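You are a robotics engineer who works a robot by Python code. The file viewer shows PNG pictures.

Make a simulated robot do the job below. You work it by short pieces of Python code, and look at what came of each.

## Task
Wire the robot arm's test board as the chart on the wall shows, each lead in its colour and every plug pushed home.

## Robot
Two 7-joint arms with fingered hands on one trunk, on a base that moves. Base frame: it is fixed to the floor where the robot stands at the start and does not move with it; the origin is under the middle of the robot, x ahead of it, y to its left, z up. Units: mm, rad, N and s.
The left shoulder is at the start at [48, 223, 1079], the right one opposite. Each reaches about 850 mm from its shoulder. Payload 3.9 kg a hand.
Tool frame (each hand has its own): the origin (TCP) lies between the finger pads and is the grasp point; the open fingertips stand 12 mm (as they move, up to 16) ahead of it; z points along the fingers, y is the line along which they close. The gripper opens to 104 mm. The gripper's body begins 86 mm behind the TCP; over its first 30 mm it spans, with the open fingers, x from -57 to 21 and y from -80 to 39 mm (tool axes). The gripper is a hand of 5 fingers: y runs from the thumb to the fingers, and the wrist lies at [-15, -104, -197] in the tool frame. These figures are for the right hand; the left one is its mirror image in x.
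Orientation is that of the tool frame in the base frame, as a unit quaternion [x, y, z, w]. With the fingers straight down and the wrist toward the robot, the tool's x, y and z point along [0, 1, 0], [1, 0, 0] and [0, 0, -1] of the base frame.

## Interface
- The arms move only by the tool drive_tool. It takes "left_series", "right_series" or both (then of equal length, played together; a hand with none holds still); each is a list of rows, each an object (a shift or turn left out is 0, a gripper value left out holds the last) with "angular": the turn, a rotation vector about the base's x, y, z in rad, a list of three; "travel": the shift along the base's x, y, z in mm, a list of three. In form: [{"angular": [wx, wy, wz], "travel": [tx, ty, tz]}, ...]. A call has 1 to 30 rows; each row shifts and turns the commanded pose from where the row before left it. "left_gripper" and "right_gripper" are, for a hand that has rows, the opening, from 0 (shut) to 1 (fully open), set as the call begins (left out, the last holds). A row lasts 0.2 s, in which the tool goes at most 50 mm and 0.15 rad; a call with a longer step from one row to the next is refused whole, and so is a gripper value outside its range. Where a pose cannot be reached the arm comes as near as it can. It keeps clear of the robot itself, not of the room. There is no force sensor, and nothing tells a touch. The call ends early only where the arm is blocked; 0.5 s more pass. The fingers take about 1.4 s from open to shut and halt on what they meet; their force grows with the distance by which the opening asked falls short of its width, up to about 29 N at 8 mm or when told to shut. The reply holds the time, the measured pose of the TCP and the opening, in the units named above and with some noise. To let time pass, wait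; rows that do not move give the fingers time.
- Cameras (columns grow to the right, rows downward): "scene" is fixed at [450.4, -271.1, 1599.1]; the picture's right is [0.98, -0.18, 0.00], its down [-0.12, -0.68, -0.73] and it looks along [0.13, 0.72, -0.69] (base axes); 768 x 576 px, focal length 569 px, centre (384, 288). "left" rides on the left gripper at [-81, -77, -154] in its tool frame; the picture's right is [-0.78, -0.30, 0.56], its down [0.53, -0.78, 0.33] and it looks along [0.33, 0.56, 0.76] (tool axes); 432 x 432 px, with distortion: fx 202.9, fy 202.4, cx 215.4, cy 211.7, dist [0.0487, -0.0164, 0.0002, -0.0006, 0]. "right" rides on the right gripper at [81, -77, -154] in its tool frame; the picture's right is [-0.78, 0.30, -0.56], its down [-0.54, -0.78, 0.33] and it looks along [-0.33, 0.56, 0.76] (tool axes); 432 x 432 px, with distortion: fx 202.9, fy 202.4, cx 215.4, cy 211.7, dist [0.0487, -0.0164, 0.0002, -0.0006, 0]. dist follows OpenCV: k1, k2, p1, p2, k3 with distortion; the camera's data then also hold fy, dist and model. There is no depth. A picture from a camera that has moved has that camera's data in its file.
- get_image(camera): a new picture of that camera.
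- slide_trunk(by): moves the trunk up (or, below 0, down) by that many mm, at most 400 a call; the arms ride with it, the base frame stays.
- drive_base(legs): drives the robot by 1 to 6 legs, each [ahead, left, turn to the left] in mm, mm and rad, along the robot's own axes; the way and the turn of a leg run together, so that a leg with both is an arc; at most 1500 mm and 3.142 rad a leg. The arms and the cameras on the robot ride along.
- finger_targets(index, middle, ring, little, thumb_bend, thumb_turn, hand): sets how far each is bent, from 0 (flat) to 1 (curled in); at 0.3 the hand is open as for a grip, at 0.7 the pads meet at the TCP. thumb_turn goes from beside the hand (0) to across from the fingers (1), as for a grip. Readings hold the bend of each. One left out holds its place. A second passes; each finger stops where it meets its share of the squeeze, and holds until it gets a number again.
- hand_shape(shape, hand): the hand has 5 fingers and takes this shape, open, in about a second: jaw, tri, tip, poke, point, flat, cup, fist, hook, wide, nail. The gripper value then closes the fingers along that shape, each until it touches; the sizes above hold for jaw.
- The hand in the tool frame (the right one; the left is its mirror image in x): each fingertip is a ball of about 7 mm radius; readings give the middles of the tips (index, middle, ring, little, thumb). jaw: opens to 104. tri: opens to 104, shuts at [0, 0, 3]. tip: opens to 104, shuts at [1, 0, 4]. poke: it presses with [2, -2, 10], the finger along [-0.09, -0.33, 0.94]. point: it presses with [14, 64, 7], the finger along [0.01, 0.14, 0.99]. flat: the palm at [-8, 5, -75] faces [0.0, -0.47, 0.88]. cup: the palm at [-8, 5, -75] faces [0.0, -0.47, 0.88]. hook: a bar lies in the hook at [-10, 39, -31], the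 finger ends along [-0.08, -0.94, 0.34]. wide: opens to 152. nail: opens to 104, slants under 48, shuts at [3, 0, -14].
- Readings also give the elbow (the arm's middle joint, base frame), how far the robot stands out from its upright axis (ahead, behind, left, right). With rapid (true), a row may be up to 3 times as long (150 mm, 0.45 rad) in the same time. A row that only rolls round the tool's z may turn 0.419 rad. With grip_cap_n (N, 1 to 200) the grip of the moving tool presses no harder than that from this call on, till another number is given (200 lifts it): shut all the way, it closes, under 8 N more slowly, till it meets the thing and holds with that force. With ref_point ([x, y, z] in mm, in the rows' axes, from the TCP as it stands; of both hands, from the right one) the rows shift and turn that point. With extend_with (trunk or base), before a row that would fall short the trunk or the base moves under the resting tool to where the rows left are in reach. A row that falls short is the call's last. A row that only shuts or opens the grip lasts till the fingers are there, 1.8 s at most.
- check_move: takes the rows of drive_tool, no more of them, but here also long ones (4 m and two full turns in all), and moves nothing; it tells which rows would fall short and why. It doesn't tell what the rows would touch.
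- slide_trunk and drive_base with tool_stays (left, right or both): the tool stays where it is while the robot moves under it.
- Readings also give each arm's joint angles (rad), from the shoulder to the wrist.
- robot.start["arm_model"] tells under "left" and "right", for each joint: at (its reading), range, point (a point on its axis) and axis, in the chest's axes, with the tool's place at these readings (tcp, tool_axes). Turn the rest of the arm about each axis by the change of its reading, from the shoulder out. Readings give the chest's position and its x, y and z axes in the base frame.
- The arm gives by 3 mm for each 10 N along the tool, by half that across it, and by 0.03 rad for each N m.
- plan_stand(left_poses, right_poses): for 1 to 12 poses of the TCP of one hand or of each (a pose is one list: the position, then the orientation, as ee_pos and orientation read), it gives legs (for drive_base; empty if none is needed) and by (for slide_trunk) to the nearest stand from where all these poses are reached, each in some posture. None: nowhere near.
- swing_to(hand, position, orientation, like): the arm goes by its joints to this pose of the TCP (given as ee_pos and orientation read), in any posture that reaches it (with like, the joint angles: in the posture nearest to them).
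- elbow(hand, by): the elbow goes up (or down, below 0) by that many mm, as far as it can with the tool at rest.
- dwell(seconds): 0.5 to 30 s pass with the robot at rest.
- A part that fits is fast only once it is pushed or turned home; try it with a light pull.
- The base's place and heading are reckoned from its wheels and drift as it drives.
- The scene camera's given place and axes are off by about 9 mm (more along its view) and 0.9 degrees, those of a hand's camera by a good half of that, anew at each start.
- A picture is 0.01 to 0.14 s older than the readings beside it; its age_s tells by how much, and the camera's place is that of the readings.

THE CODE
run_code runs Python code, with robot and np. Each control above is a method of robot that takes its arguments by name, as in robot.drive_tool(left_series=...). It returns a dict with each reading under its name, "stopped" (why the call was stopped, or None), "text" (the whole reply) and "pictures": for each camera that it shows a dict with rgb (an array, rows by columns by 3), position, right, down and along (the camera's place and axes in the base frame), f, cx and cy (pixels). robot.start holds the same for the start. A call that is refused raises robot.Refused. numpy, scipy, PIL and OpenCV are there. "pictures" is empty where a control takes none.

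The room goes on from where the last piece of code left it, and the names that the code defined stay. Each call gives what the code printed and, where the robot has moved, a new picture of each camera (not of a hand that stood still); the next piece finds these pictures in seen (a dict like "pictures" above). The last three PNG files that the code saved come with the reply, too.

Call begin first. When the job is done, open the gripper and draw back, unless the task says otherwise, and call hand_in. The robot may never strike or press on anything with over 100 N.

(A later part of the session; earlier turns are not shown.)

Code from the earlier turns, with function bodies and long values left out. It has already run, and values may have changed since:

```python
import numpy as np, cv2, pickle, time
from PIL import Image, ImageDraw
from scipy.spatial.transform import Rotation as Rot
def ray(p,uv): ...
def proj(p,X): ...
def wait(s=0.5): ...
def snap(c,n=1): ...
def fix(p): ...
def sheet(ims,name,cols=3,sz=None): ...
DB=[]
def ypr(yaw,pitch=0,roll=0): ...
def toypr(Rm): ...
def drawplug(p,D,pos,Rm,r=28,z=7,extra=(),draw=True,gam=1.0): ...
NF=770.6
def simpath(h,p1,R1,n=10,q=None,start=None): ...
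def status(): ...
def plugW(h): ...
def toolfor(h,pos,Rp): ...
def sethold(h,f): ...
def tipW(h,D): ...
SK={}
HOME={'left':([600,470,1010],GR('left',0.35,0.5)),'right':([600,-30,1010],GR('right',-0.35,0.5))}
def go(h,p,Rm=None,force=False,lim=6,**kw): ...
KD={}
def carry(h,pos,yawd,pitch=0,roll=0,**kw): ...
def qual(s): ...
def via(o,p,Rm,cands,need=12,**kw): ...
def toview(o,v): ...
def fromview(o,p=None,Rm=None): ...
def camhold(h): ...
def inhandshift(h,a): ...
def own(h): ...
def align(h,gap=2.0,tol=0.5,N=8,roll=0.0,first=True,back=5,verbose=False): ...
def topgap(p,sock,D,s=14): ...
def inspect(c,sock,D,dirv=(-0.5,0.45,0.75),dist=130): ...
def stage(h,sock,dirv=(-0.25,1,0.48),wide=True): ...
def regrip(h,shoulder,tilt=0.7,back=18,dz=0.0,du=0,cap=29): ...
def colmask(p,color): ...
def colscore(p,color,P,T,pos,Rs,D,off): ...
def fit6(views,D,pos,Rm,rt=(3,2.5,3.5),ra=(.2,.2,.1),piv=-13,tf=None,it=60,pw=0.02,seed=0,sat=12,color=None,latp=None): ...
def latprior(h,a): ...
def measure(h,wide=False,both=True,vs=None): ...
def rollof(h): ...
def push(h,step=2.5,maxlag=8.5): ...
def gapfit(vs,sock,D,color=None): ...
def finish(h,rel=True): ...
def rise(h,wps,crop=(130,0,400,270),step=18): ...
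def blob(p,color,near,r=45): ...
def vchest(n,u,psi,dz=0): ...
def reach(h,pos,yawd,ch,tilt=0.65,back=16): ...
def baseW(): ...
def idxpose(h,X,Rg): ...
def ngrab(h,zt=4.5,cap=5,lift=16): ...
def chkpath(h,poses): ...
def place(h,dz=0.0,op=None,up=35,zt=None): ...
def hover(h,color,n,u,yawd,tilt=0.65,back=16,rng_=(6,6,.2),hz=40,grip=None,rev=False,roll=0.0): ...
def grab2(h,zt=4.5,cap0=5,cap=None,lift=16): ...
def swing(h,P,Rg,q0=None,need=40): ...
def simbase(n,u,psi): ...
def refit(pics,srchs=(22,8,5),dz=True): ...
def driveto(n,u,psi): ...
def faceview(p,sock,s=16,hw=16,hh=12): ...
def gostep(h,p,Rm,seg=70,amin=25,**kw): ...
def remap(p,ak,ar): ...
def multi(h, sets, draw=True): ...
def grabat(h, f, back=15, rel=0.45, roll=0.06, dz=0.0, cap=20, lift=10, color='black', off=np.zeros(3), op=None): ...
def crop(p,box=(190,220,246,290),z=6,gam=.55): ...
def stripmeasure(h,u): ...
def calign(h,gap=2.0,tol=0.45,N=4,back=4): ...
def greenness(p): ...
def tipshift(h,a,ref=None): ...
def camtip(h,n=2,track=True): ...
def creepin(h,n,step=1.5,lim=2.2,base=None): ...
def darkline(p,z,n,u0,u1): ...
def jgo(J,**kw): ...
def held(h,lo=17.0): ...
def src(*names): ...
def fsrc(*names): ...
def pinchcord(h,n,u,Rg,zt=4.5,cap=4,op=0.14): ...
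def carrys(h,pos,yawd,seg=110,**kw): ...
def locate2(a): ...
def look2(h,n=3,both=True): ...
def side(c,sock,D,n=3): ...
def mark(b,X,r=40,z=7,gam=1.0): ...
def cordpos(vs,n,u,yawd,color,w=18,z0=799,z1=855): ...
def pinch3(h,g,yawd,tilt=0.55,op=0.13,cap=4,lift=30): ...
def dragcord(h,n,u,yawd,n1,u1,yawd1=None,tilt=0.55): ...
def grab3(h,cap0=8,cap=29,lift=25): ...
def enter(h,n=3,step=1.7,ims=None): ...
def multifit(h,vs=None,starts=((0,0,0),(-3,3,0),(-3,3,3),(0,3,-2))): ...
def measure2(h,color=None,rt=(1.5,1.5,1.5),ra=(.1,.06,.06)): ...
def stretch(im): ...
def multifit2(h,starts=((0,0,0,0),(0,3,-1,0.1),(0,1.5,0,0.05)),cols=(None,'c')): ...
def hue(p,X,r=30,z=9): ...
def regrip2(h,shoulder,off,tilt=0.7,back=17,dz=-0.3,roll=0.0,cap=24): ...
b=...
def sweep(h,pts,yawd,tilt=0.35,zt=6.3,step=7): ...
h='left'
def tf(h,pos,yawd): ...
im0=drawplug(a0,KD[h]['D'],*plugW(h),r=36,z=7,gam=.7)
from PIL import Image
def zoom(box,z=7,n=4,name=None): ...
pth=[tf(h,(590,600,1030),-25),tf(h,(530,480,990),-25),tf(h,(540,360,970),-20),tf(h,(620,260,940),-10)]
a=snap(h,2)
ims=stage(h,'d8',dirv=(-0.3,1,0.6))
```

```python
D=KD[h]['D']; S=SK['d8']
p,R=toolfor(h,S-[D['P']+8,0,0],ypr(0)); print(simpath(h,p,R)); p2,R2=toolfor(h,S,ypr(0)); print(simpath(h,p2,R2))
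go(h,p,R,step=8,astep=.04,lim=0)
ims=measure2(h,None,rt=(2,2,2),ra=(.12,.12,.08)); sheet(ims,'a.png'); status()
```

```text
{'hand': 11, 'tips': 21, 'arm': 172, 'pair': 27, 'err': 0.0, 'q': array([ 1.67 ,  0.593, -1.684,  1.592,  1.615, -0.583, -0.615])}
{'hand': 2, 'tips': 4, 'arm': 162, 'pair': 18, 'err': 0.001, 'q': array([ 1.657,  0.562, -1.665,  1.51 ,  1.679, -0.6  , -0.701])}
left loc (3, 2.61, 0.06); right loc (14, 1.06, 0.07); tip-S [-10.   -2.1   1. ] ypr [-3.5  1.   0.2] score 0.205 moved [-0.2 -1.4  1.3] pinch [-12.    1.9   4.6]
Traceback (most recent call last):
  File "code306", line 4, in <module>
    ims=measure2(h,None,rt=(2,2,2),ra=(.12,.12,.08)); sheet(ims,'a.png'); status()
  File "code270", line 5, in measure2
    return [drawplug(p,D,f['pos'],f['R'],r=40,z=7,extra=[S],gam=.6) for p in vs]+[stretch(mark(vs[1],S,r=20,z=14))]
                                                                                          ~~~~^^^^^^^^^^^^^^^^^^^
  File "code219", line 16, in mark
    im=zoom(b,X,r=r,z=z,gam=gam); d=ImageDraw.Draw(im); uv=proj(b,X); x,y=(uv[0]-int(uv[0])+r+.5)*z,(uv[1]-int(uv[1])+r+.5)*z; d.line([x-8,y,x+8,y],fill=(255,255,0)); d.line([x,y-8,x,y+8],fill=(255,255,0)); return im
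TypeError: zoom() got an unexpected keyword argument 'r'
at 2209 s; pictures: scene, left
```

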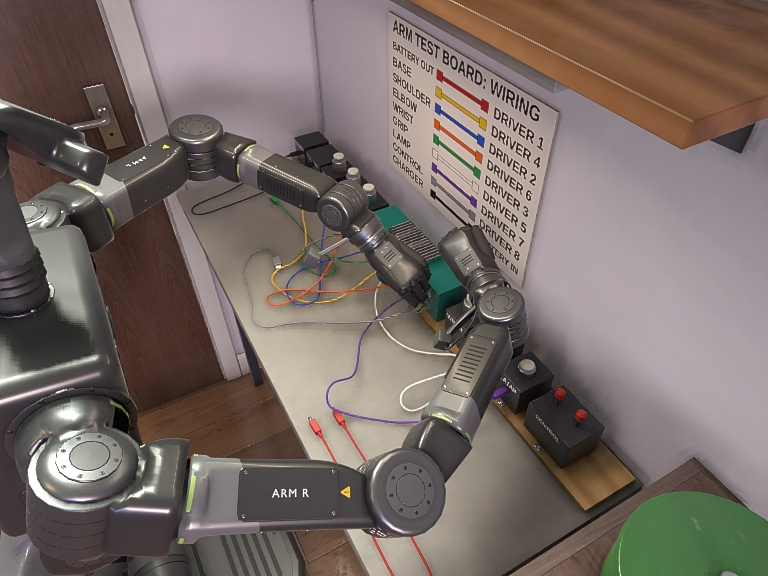

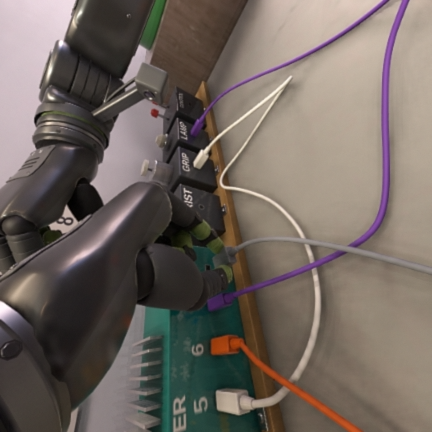

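```python
szoom=zoom
fsrc('zoom')
import glob,os
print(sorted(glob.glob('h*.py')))
```

```text
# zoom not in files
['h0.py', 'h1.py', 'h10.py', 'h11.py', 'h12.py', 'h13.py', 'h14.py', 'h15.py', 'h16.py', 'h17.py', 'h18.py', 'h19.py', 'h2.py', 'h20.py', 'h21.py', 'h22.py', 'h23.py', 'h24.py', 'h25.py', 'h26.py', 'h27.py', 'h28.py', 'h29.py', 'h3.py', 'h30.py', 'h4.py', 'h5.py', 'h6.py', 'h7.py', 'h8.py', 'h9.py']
at 2209 s; pictures: none, as the robot has not moved
```

```python
import subprocess
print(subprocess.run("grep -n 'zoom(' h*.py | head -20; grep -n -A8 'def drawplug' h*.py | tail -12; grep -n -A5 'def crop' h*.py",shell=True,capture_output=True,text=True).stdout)
import linecache
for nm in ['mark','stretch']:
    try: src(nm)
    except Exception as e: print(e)
```

```text
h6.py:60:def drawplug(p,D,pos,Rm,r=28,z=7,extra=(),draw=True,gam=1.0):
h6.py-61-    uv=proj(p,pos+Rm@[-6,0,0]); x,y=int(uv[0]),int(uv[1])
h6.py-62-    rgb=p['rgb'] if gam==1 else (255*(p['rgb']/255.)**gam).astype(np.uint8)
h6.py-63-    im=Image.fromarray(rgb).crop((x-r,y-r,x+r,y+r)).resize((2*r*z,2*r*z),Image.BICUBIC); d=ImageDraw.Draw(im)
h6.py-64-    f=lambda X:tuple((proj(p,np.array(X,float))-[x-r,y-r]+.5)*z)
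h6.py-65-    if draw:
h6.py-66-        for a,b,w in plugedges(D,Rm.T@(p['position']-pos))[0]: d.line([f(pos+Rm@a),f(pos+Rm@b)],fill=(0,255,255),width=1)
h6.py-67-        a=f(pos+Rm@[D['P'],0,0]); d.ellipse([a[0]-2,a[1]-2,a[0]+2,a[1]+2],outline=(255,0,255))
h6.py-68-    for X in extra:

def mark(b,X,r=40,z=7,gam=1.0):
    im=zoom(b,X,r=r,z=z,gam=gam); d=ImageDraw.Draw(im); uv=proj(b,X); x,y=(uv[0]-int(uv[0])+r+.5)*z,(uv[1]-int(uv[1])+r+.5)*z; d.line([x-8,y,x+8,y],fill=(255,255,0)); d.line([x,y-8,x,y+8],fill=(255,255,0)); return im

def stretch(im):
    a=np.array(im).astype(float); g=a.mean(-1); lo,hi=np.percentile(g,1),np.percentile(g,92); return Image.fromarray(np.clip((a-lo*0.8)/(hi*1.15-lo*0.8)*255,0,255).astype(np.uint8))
at 2209 s; pictures: none, as the robot has not moved
```

```python
def zoom(b,X,r=40,z=7,gam=1.0):
    uv=proj(b,np.array(X,float)); x,y=int(uv[0]),int(uv[1])
    rgb=(255*(np.clip(b['rgb'],0,255)/255.)**gam).astype(np.uint8)
    return Image.fromarray(rgb).crop((x-r,y-r,x+r,y+r)).resize((2*r*z,2*r*z),Image.BICUBIC)
ims=measure2(h,None,rt=(2,2,2),ra=(.12,.12,.08)); sheet(ims,'a.png'); status()
vs=KD[h]['vs']; sheet([stretch(mark(vs[1],S-[12,0,0],r=45,z=10)),zoom(vs[0],plugW(h)[0]-[6,0,0],r=30,z=15,gam=.7)],'b.png')
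```

```text
left loc (3, 2.95, 0.07); right loc (13, 1.26, 0.07); tip-S [-10.   -2.9   1. ] ypr [-4.6  0.7 -2.2] score 0.215 moved [-0.  -0.7 -0. ] pinch [-12.1   1.9   4.5]
left [738.5 211.8 854.4] q [ 1.68  0.59 -1.7   1.61  1.6  -0.57 -0.58] elb [ 486.  572. 1070.] w 7.7 clr hand 14 arm 175
right [834.5 211.6 945.7] q [ 1.3   0.37 -1.03  1.06  2.4  -0.74 -1.94] elb [ 497. -138.  970.] w 15.2 clr hand 24 arm 72
at 2209 s; pictures: scene, a.png, b.png
```

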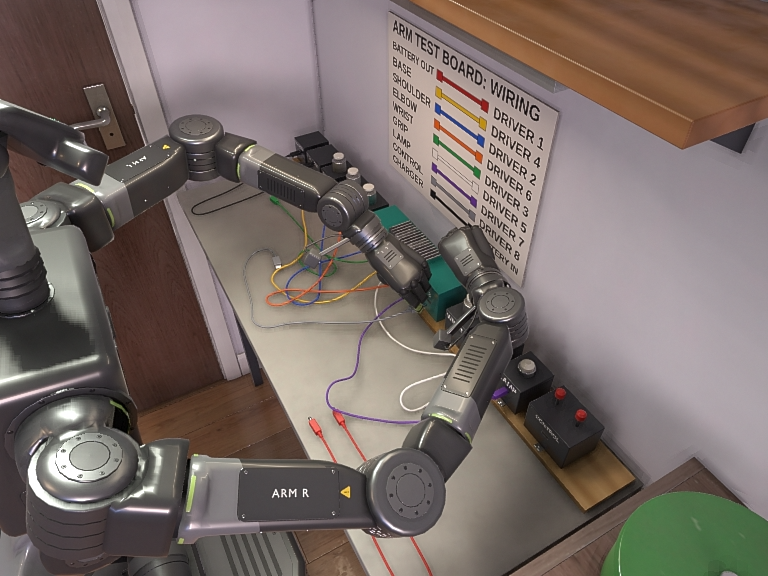

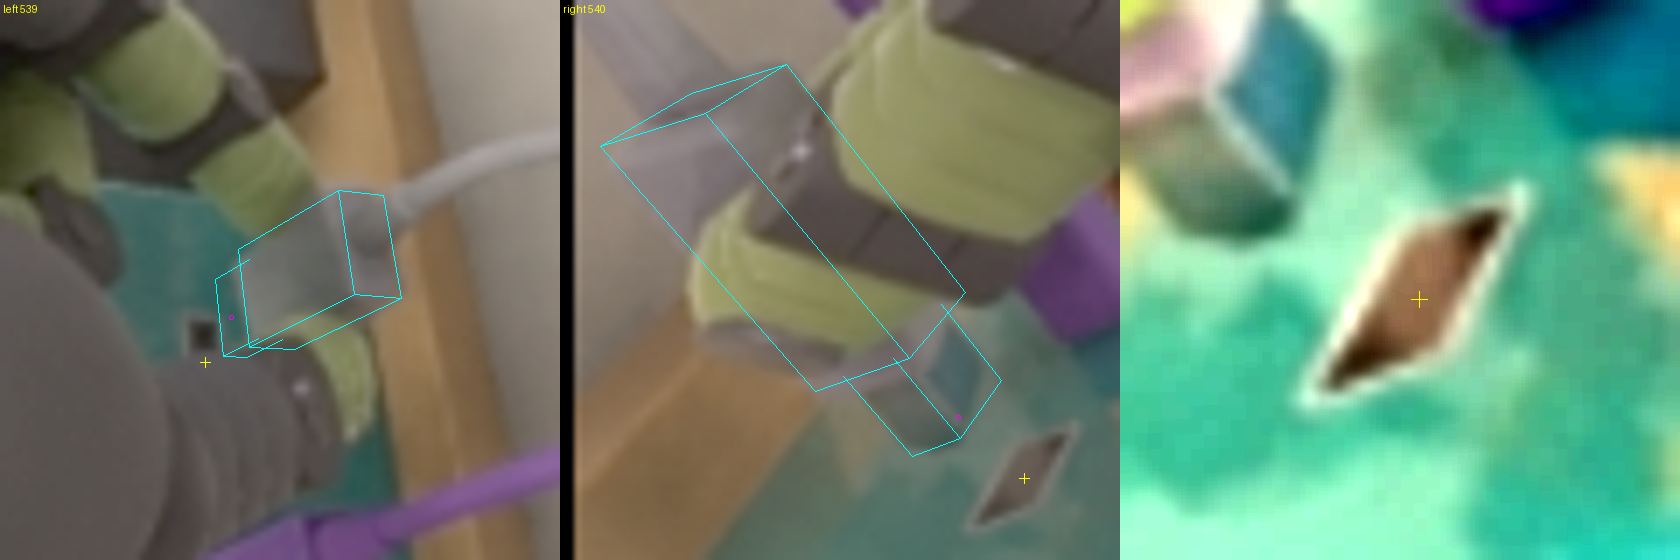

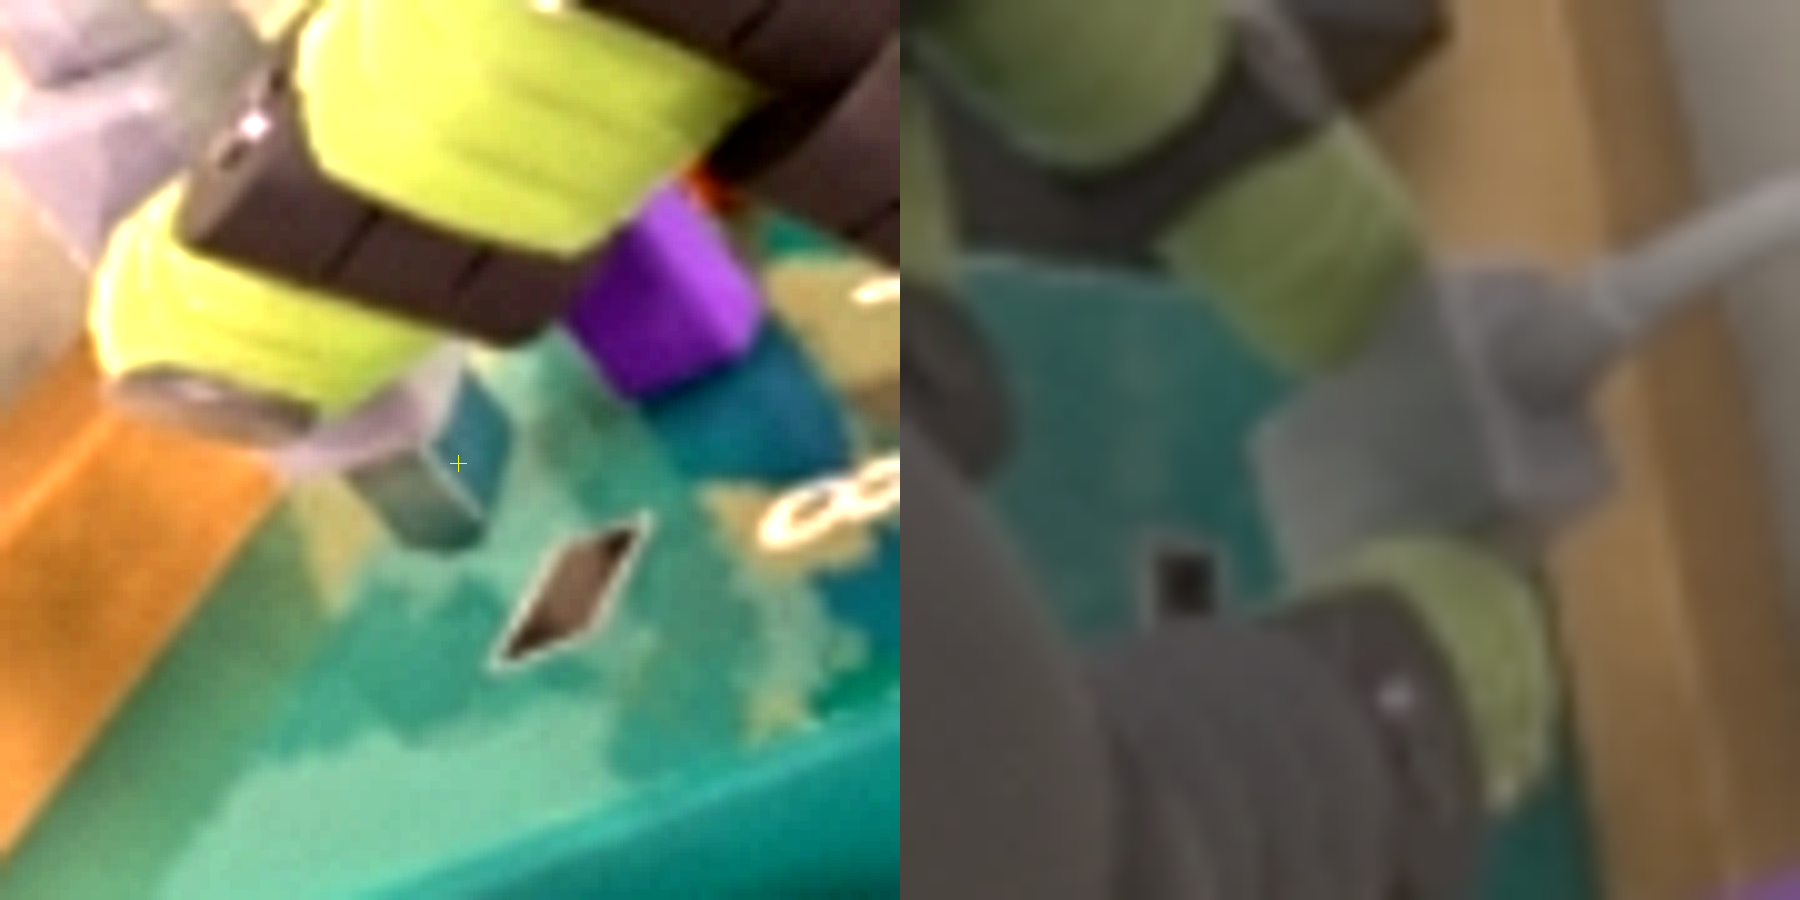

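```python
def gridcrop(b,X,r=20,z=22,gam=.7,st=True,step=5):
    uv=proj(b,np.array(X,float)); x,y=int(uv[0]),int(uv[1]); im=zoom(b,X,r=r,z=z,gam=gam)
    if st:
        a=np.array(im).astype(float); g=a.mean(-1); lo,hi=np.percentile(g,1),np.percentile(g,99); im=Image.fromarray(np.clip((a-lo*0.9)/(hi*1.02-lo*0.9)*255,0,255).astype(np.uint8))
    d=ImageDraw.Draw(im)
    for i in range((x-r)//step*step+step,x+r,step):
        d.text(((i-x+r+.5)*z-8,2),str(i),fill=(255,255,0))
        for j in range((y-r)//step*step+step,y+r,step):
            px,py=(i-x+r+.5)*z,(j-y+r+.5)*z; d.ellipse([px-1,py-1,px+1,py+1],fill=(255,0,0))
    for j in range((y-r)//step*step+step,y+r,step): d.text((2,(j-y+r+.5)*z-5),str(j),fill=(255,255,0))
    im.org=(x-r,y-r,z); return im
vs=look2(h,n=8)
g0=gridcrop(vs[0],plugW(h)[0]-[11,0,0],r=20,z=24); g1=gridcrop(vs[1],S-[9,1,0],r=25,z=20)
print(g0.org,g1.org); sheet([g0,g1],'a.png')
g2=gridcrop(vs[1],plugW(h)[0]-[10,0,0],r=40,z=14); g2.save('b.png'); print(g2.org)
```

```text
left loc (3, 2.95, 0.07); right loc (13, 1.26, 0.07); (202, 237, 24) (29, 210, 20)
(-7, 171, 14)
at 2209 s; pictures: a.png, b.png
```

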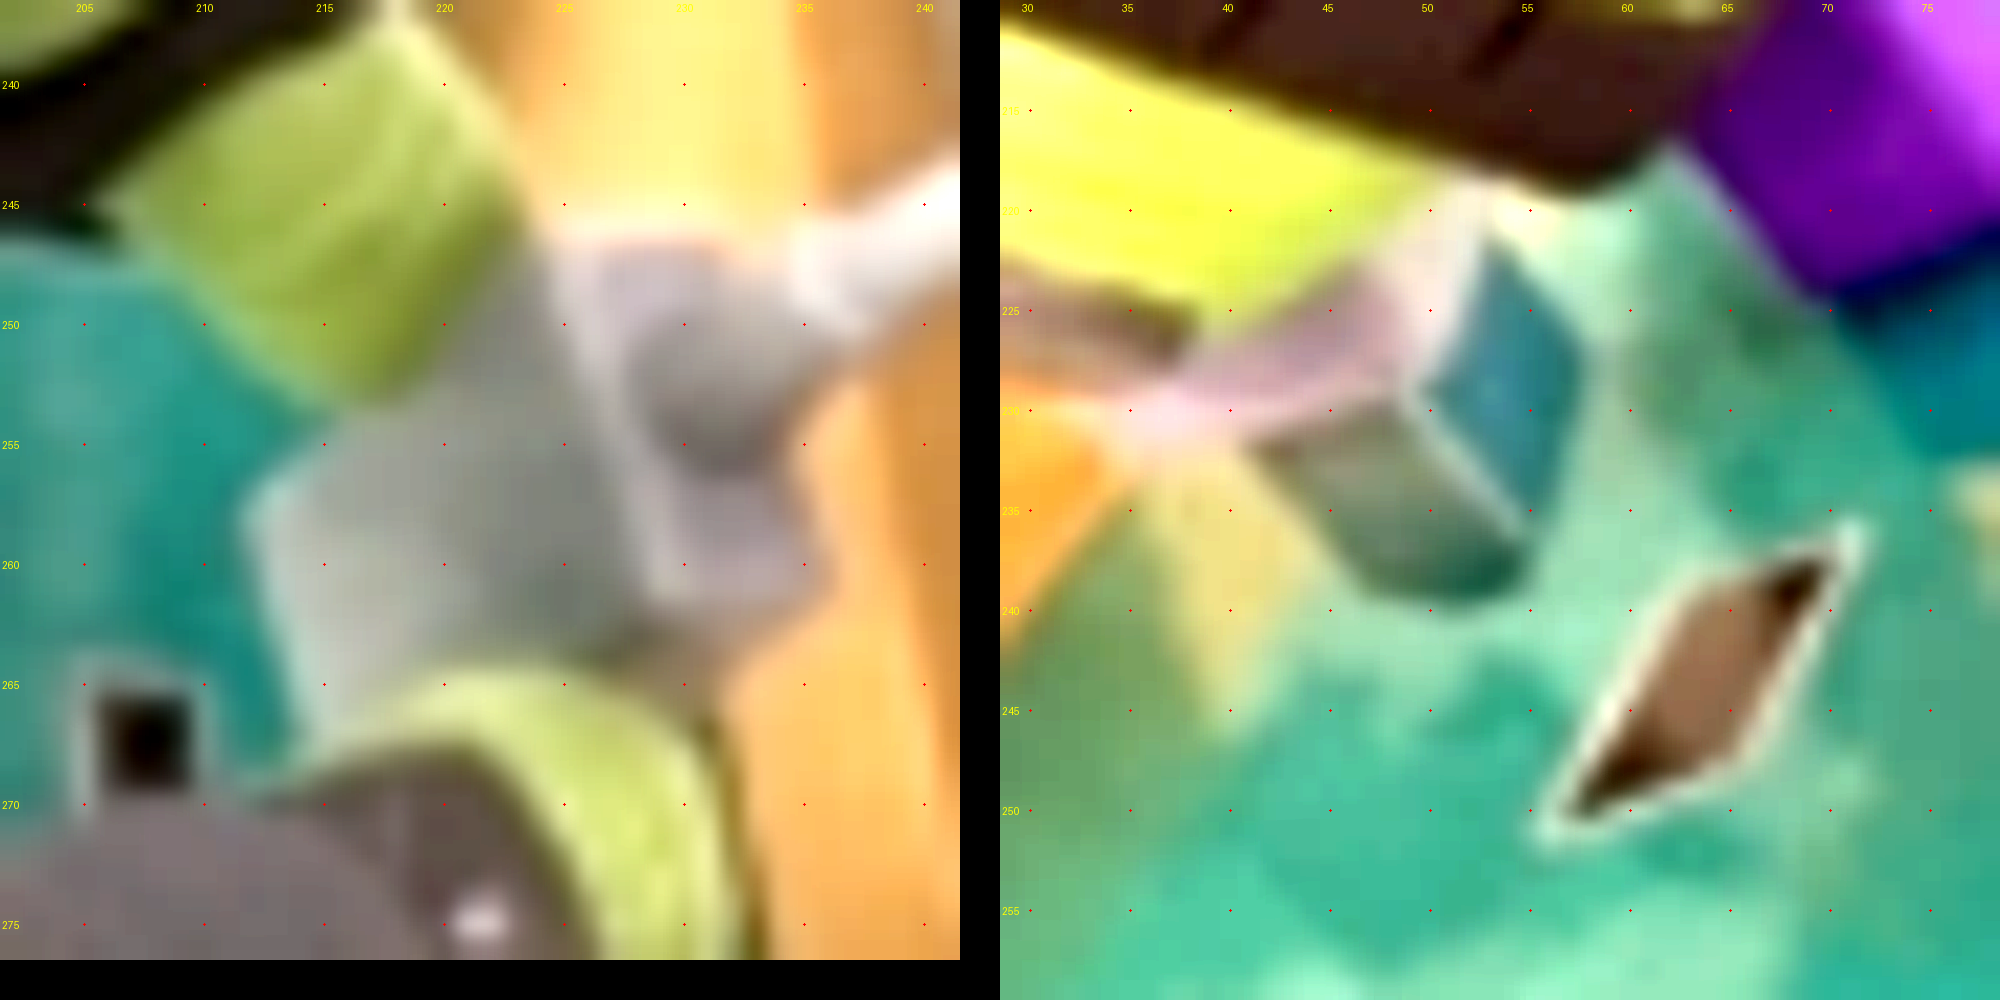

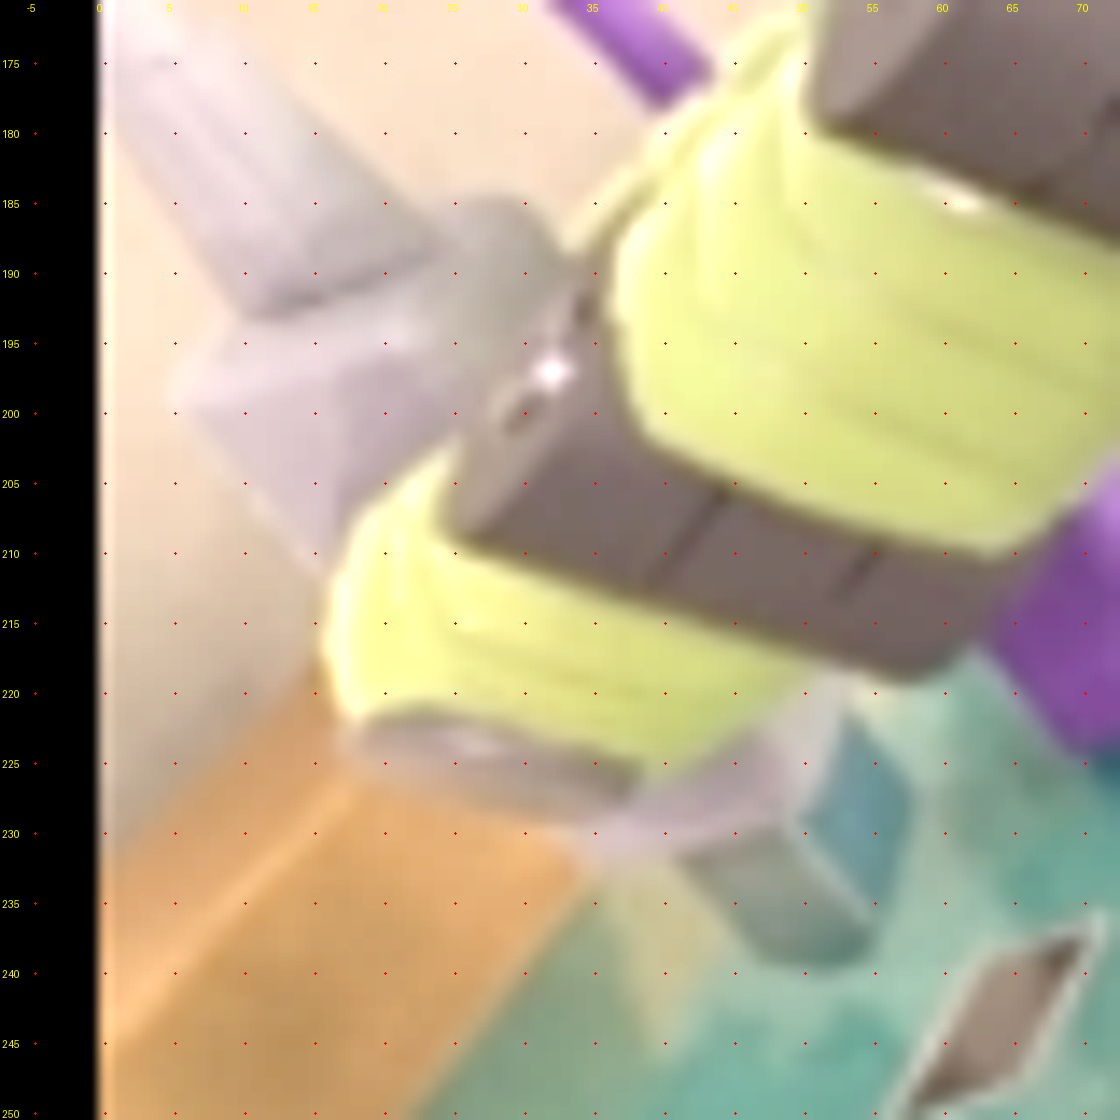

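```python
from scipy.optimize import least_squares
def onplane(b,uv,ax,val):
    d=ray(b,np.array(uv,float)) if 'ray' in globals() else None
    return b['position']+d*(val-b['position'][ax])/d[ax]
print([k for k in ('ray','unproj','backproj','hit','pix2') if k in globals()])
def bp(b,uv,ax,val):
    def f(x):
        X=np.insert(x,ax,val); return proj(b,X)-uv
    x0=np.delete(S,ax); return np.insert(least_squares(f,x0).x,ax,val)
for nm,uv in dict(bn=(56.7,250.8),tn=(65.3,247.3),tf=(70.8,237.0),bf=(62.8,239.2)).items(): print(nm,(bp(vs[1],np.array(uv),0,NF)-S).round(1))
for nm,uv in dict(tr=(205.4,265.2),br=(209.6,265.3)).items(): print('L',nm,(bp(vs[0],np.array(uv),0,NF)-S).round(1))
obs=[(1,(4.5,199),(-24,-6.8,-3.7),1),(1,(29,184),(-24,6.8,3.7),.5),(1,(36,233),(0,-6.8,-3.7),1),(1,(49.5,228.5),(0,-6.8,3.7),.7),
(0,(224,245.5),(-24,-6.8,3.7),1),(0,(229,261.5),(-24,6.8,3.7),1),(0,(236.5,261.5),(-24,6.8,-3.7),1),(0,(232,246),(-24,-6.8,-3.7),1),(0,(211.3,257.5),(0,-6.8,3.7),1)]
tob=[((55,236.5),(1,-1,1)),((58,227),(1,1,1)),((47,239.3),(1,-1,-1))]
pos0,R0=plugW(h)
def res(x):
    pos=pos0+x[:3]; R=Rot.from_rotvec(x[3:6]).as_matrix()@R0; r=[]
    for v,uv,X,w in obs: r+=list(w*(proj(vs[v],pos+R@np.array(X)+(x[9:12] if v==0 else 0))-uv))
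    for uv,sg in tob: r+=list(proj(vs[1],pos+R@(np.array(sg)*x[6:9]))-uv)
    r+=list((x[6:9]-[7.8,5.5,2])*[.5,.7,1.5]); r+=list(x[9:12]*0.8)
    return np.array(r)
o=least_squares(res,np.r_[np.zeros(6),7.8,5.5,2,0,0,0]); x=o.x; pos=pos0+x[:3]; R=Rot.from_rotvec(x[3:6]).as_matrix()@R0
print('tip-S',(pos+R@[9,0,0]-S).round(1),np.degrees(toypr(R)).round(1),x[6:].round(1),'res',o.fun.round(1))
sheet([drawplug(p,D,pos,R,r=30,z=12,extra=[S],gam=.6) for p in vs],'a.png')
```

```text
['ray']
bn [ 0.  -5.9 -2.7]
tn [ 0.  -5.3  2.5]
tf [0.  6.5 2.8]
bf [ 0.   7.3 -2.9]
L tr [ 0.  -6.3  2.1]
L br [ 0.  -6.6 -3. ]
tip-S [-9.3 -1.4  0.2] [ 0.7 -1.2 -7. ] [7.2 5.8 2.2 0.  0.6 0.2] res [ 0.3  0.2 -0.3  0.9 -0.2 -0.4  0.1 -0.6  1.   1.   0.1 -0.6 -0.8 -0.9 -0.6  0.5  0.5 -0.3 -0.3 -0.1  0.3  0.3  0.1 -0.  -0.3  0.2  0.2  0.   0.5  0.2]
at 2209 s; pictures: a.png
```

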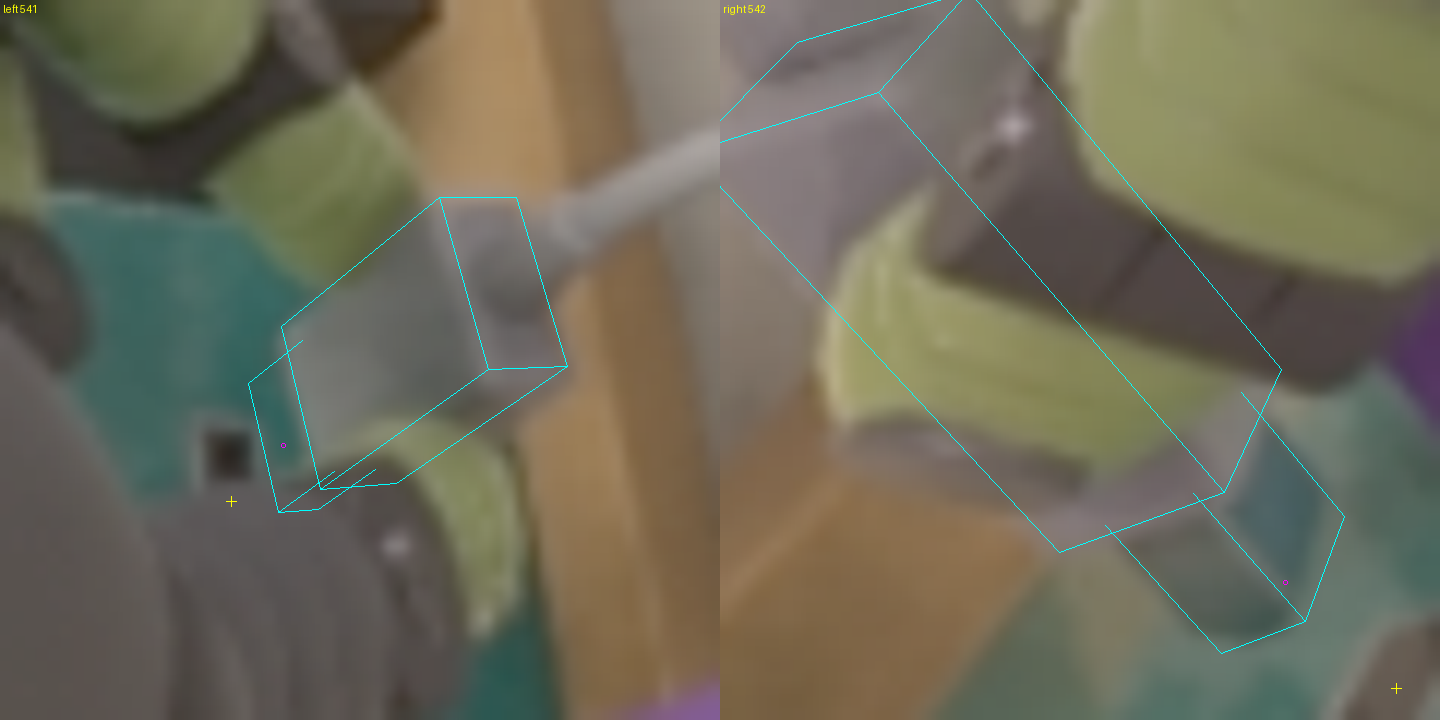

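```python
f=dict(pos=pos,R=ypr(np.radians(-0.3),np.radians(-0.7),np.radians(-6.0)),D=D); 
print(np.degrees(toypr(f['R'])))
sethold(h,f); print(tipW(h,D))
align(h,gap=3.0,roll=0.0,tol=0.4,N=6)
wait(0.5); vs=look2(h,n=8); pos0,R0=plugW(h)
g0=gridcrop(vs[0],pos0-[8,0,0],r=20,z=24); g1=gridcrop(vs[1],S-[6,1,0],r=25,z=20)
print(g0.org,g1.org); sheet([g0,g1],'a.png')
sheet([drawplug(p,D,pos0,R0,r=36,z=12,extra=[S],gam=.6) for p in vs],'b.png'); status()
```

```text
[-0.3 -0.7 -6. ]
(array([761.334, 208.104, 846.764]), array([-0.3, -0.7, -6. ]))
align [[0.8, 0.1, 0.6], [0.9, 0.1, -0.2]] [ 0.  -0.3  0. ]
left loc (3, 0.03, 0.03); right loc (12, 1.38, 0.09); (199, 241, 24) (32, 213, 20)
left [745.6 212.6 854.2] q [ 1.73  0.53 -1.72  1.57  1.53 -0.65 -0.52] elb [ 493.  560. 1084.] w 7.7 clr hand 9 arm 178
right [835.2 211.8 946. ] q [ 1.3   0.37 -1.03  1.06  2.4  -0.74 -1.95] elb [ 498. -138.  967.] w 15.2 clr hand 24 arm 73
at 2214 s; pictures: scene, left, a.png, b.png
```

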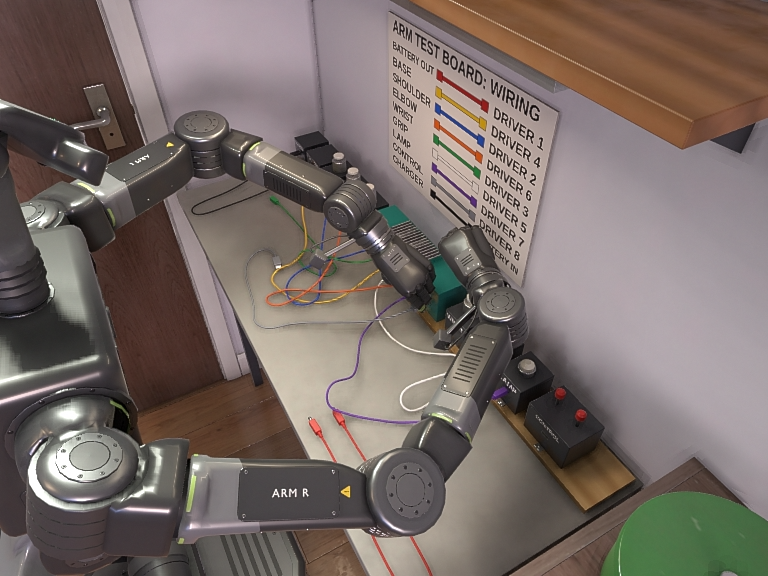

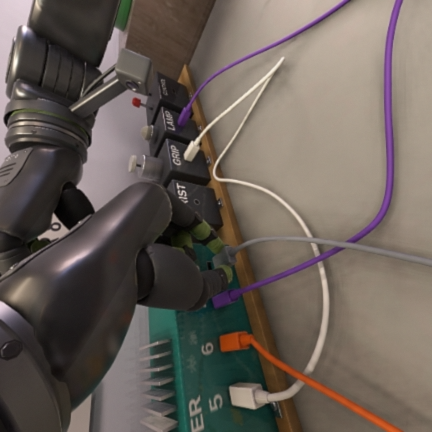

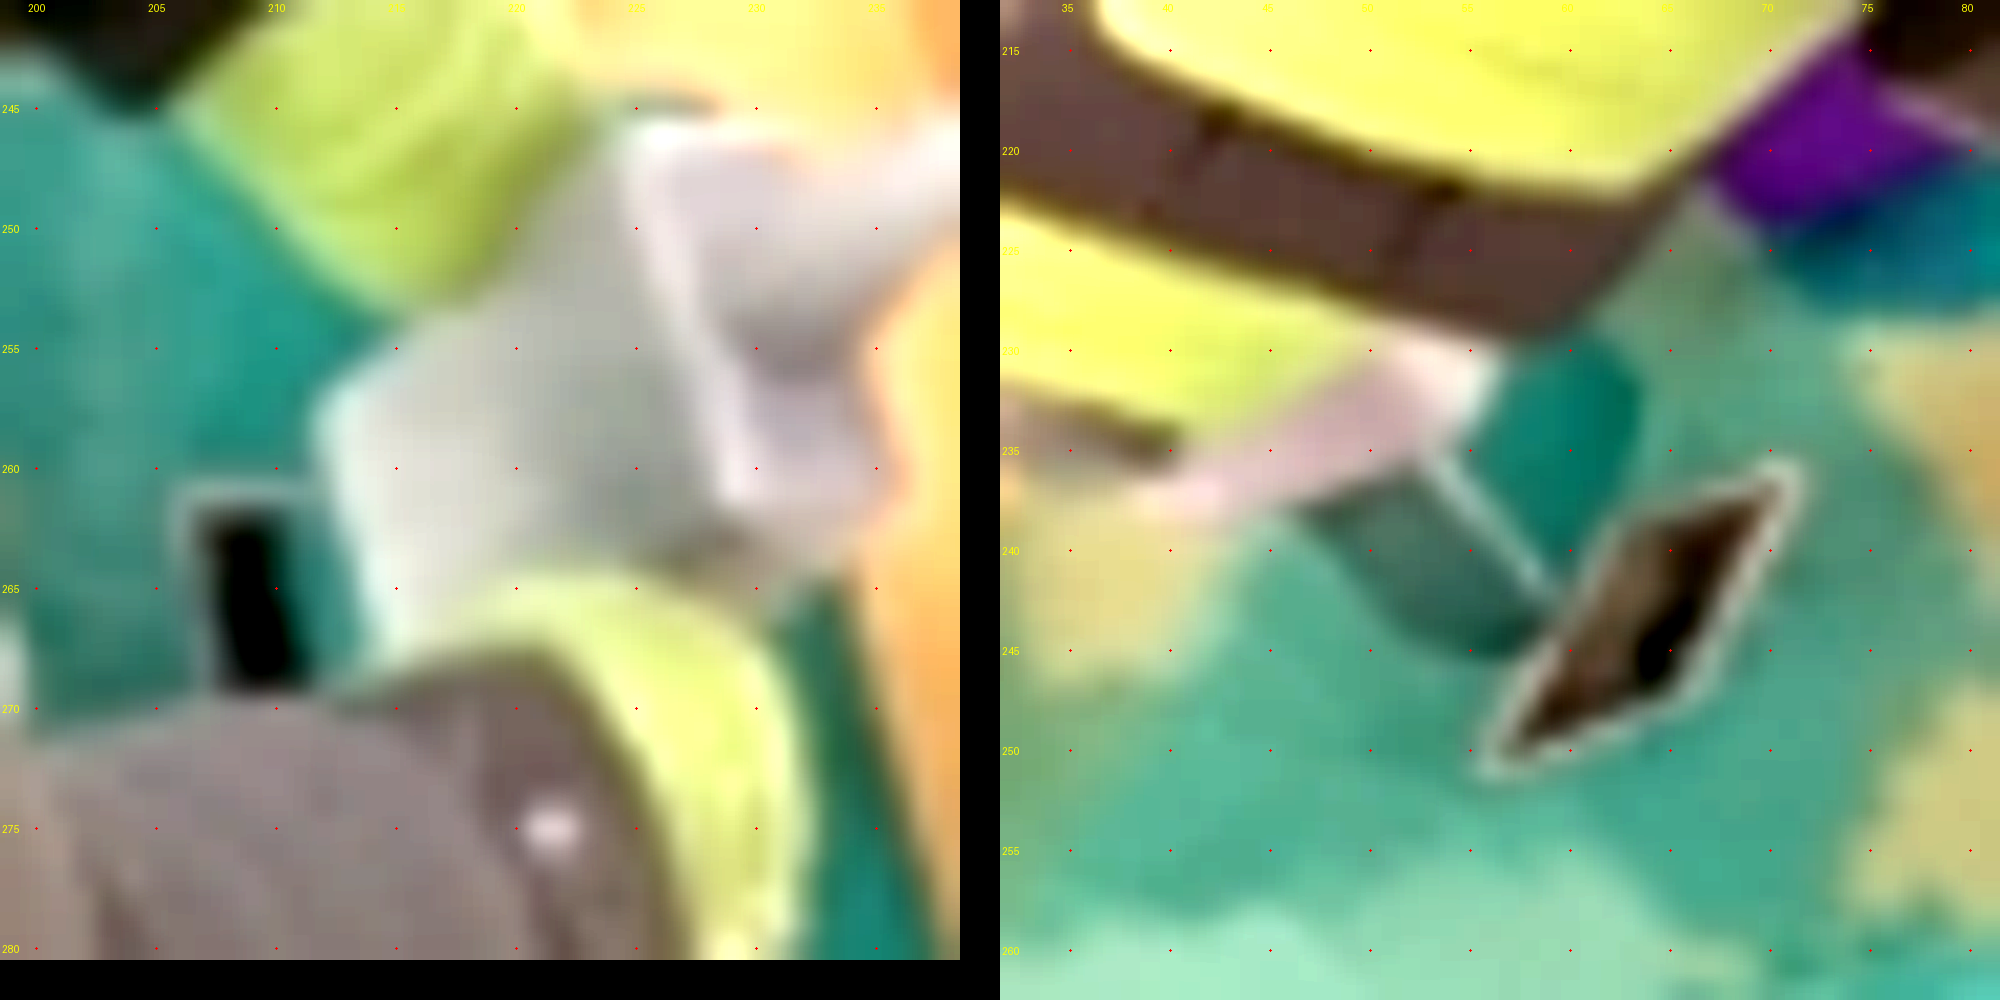

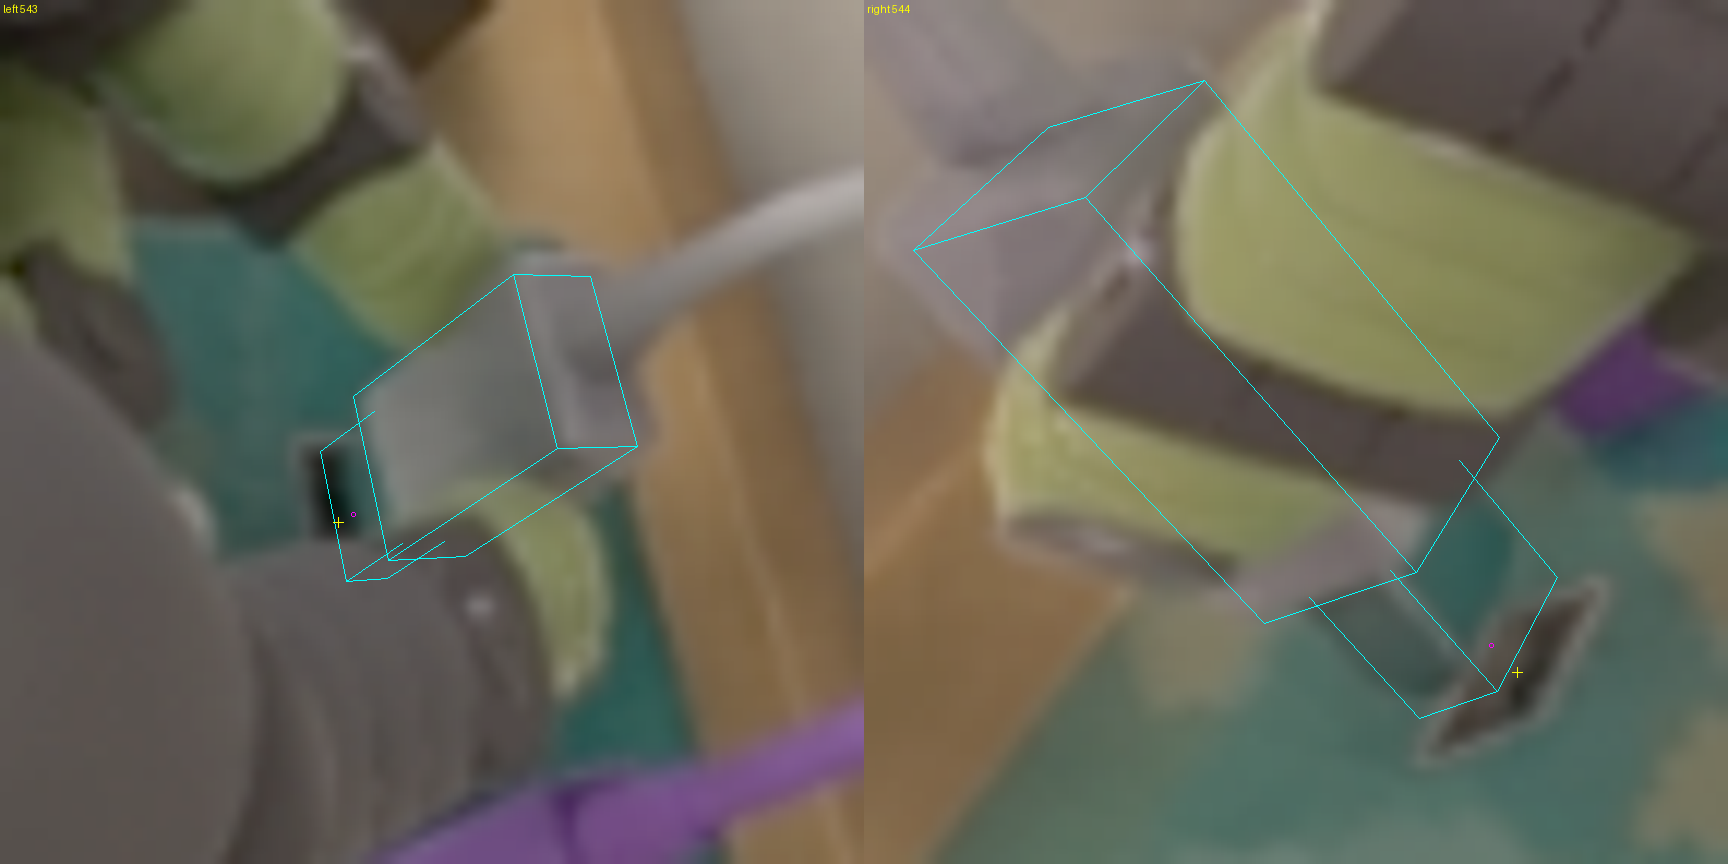

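```python
def ptfit(vs,obs,tob,pos0,R0,slot=(),wr=3.0,td=(7.2,5.8,2.2)):
    def res(x):
        pos=pos0+x[:3]; R=Rot.from_rotvec(x[3:6]).as_matrix()@R0; r=[]; off=[x[6:9],x[9:12]]
        for v,uv,X,w in obs: r+=list(w*(proj(vs[v],pos+R@np.array(X)+off[v])-uv))
        for uv,sg in tob: r+=list(proj(vs[1],pos+R@(np.array(sg)*td)+off[1])-uv)
        for v,uv,sg in slot: r+=list(1.5*(proj(vs[v],S+np.array([0,6.25*sg[0],2.7*sg[1]])+off[v])-uv))
        r+=list(x[6:12]*0.7)+list(x[3:6]*wr)
        return np.array(r)
    o=least_squares(res,np.zeros(12)); x=o.x; pos=pos0+x[:3]; R=Rot.from_rotvec(x[3:6]).as_matrix()@R0
    print('tip-S',(pos+R@[9,0,0]-S).round(1),np.degrees(toypr(R)).round(1),'cam',x[6:].round(1),'res',o.fun.round(1)); return dict(pos=pos,R=R,D=D)
rb=proj(vs[1],pos0+R0@[-24,-6.8,-3.7])+[-2.2,-2.1]
obsL=[o_ for o_ in obs if o_[0]==0]
obs2=obsL+[(1,rb,(-24,-6.8,-3.7),1),(1,(40.5,238.7),(0,-6.8,-3.7),1),(1,(54,234.5),(0,-6.8,3.7),.7)]
tob2=[((59,242.3),(1,-1,1)),((63.8,232),(1,1,1)),((52,244.5),(1,-1,-1))]
slot=[(1,(56.5,250.6),(-1,-1)),(1,(65.3,247.3),(-1,1)),(1,(71,236.4),(1,1)),(1,(62.8,239),(1,-1)),(0,(206.5,261.7),(-1,1))]
f=ptfit(vs,obs2,tob2,pos0,R0,slot); print('kin',tipW(h,D)[0]-S)
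```

```text
tip-S [-3.2  0.1 -0.9] [ 0.5 -1.1 -1.7] cam [-0.4 -0.1  0.1 -0.4 -0.2  0.3] res [ 1.   1.1  0.2 -0.5 -0.7 -0.9 -0.6  0.5  0.6 -0.5  0.2  0.4  0.4 -0.4 -0.1 -0.4 -0.  -0.2  0.1  0.2 -0.4  0.2  0.2 -0.3  0.   0.  -0.4  0.1 -0.1  0.4 -0.3
  0.3 -0.2 -0.1  0.1 -0.3 -0.1  0.2 -0.1  0.   0. ]
kin [-2.172  0.11  -0.133]
at 2214 s; pictures: none, as the robot has not moved
```

```python
f['pos']=f['pos']+[0,0,0.1]; sethold(h,f)
align(h,gap=2.0,roll=0.0,tol=0.35,N=6)
wait(0.4); b=snap('right',3); locate2(b); im0=mark(b,S-[5,0,0],r=40,z=7,gam=.75)
ims=enter(h,n=3,step=1.6)
sheet([im0]+ims[:2],'a.png'); sheet([ims[2],gridcrop(DB[-1],S-[4,0,0],r=25,z=14)],'b.png')
```

```text
align [[-0.1, -0.5, 0.3], [-0.4, -0.9, -0.1], [0.5, -0.7, 0.5], [-0.6, 1.1, -1.7], [0.2, -0.6, -0.7], [-1.2, 0.3, 0.8], [1.8, -0.5, 0.5]] [-0.   0.3 -0.4]
Traceback (most recent call last):
  File "code314", line 3, in <module>
    wait(0.4); b=snap('right',3); locate2(b); im0=mark(b,S-[5,0,0],r=40,z=7,gam=.75)
    ~~~~^^^^^
Refused: 0.4 is not a number from 0.5 to 30
at 2227 s; pictures: scene
```

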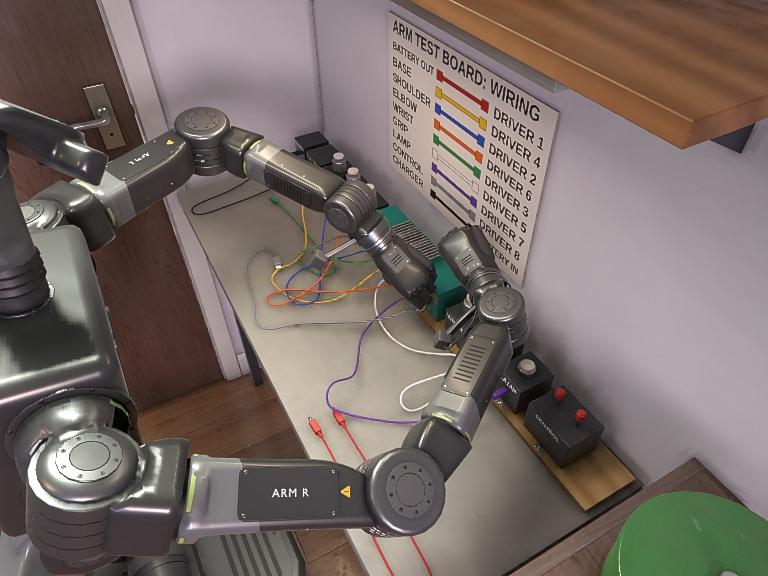

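```python
wait(0.5); print(tipW(h,D)[0]-S); vs=look2(h,n=6); pos0,R0=plugW(h)
g0=gridcrop(vs[0],pos0-[8,0,0],r=20,z=24); g1=gridcrop(vs[1],S-[6,1,0],r=25,z=20)
print(g0.org,g1.org); sheet([g0,g1],'a.png')
```

```text
[-0.211 -0.312  0.342]
left loc (3, 0.03, 0.02); right loc (11, 1.36, 0.09); (201, 240, 24) (32, 213, 20)
at 2228 s; pictures: scene, a.png
```

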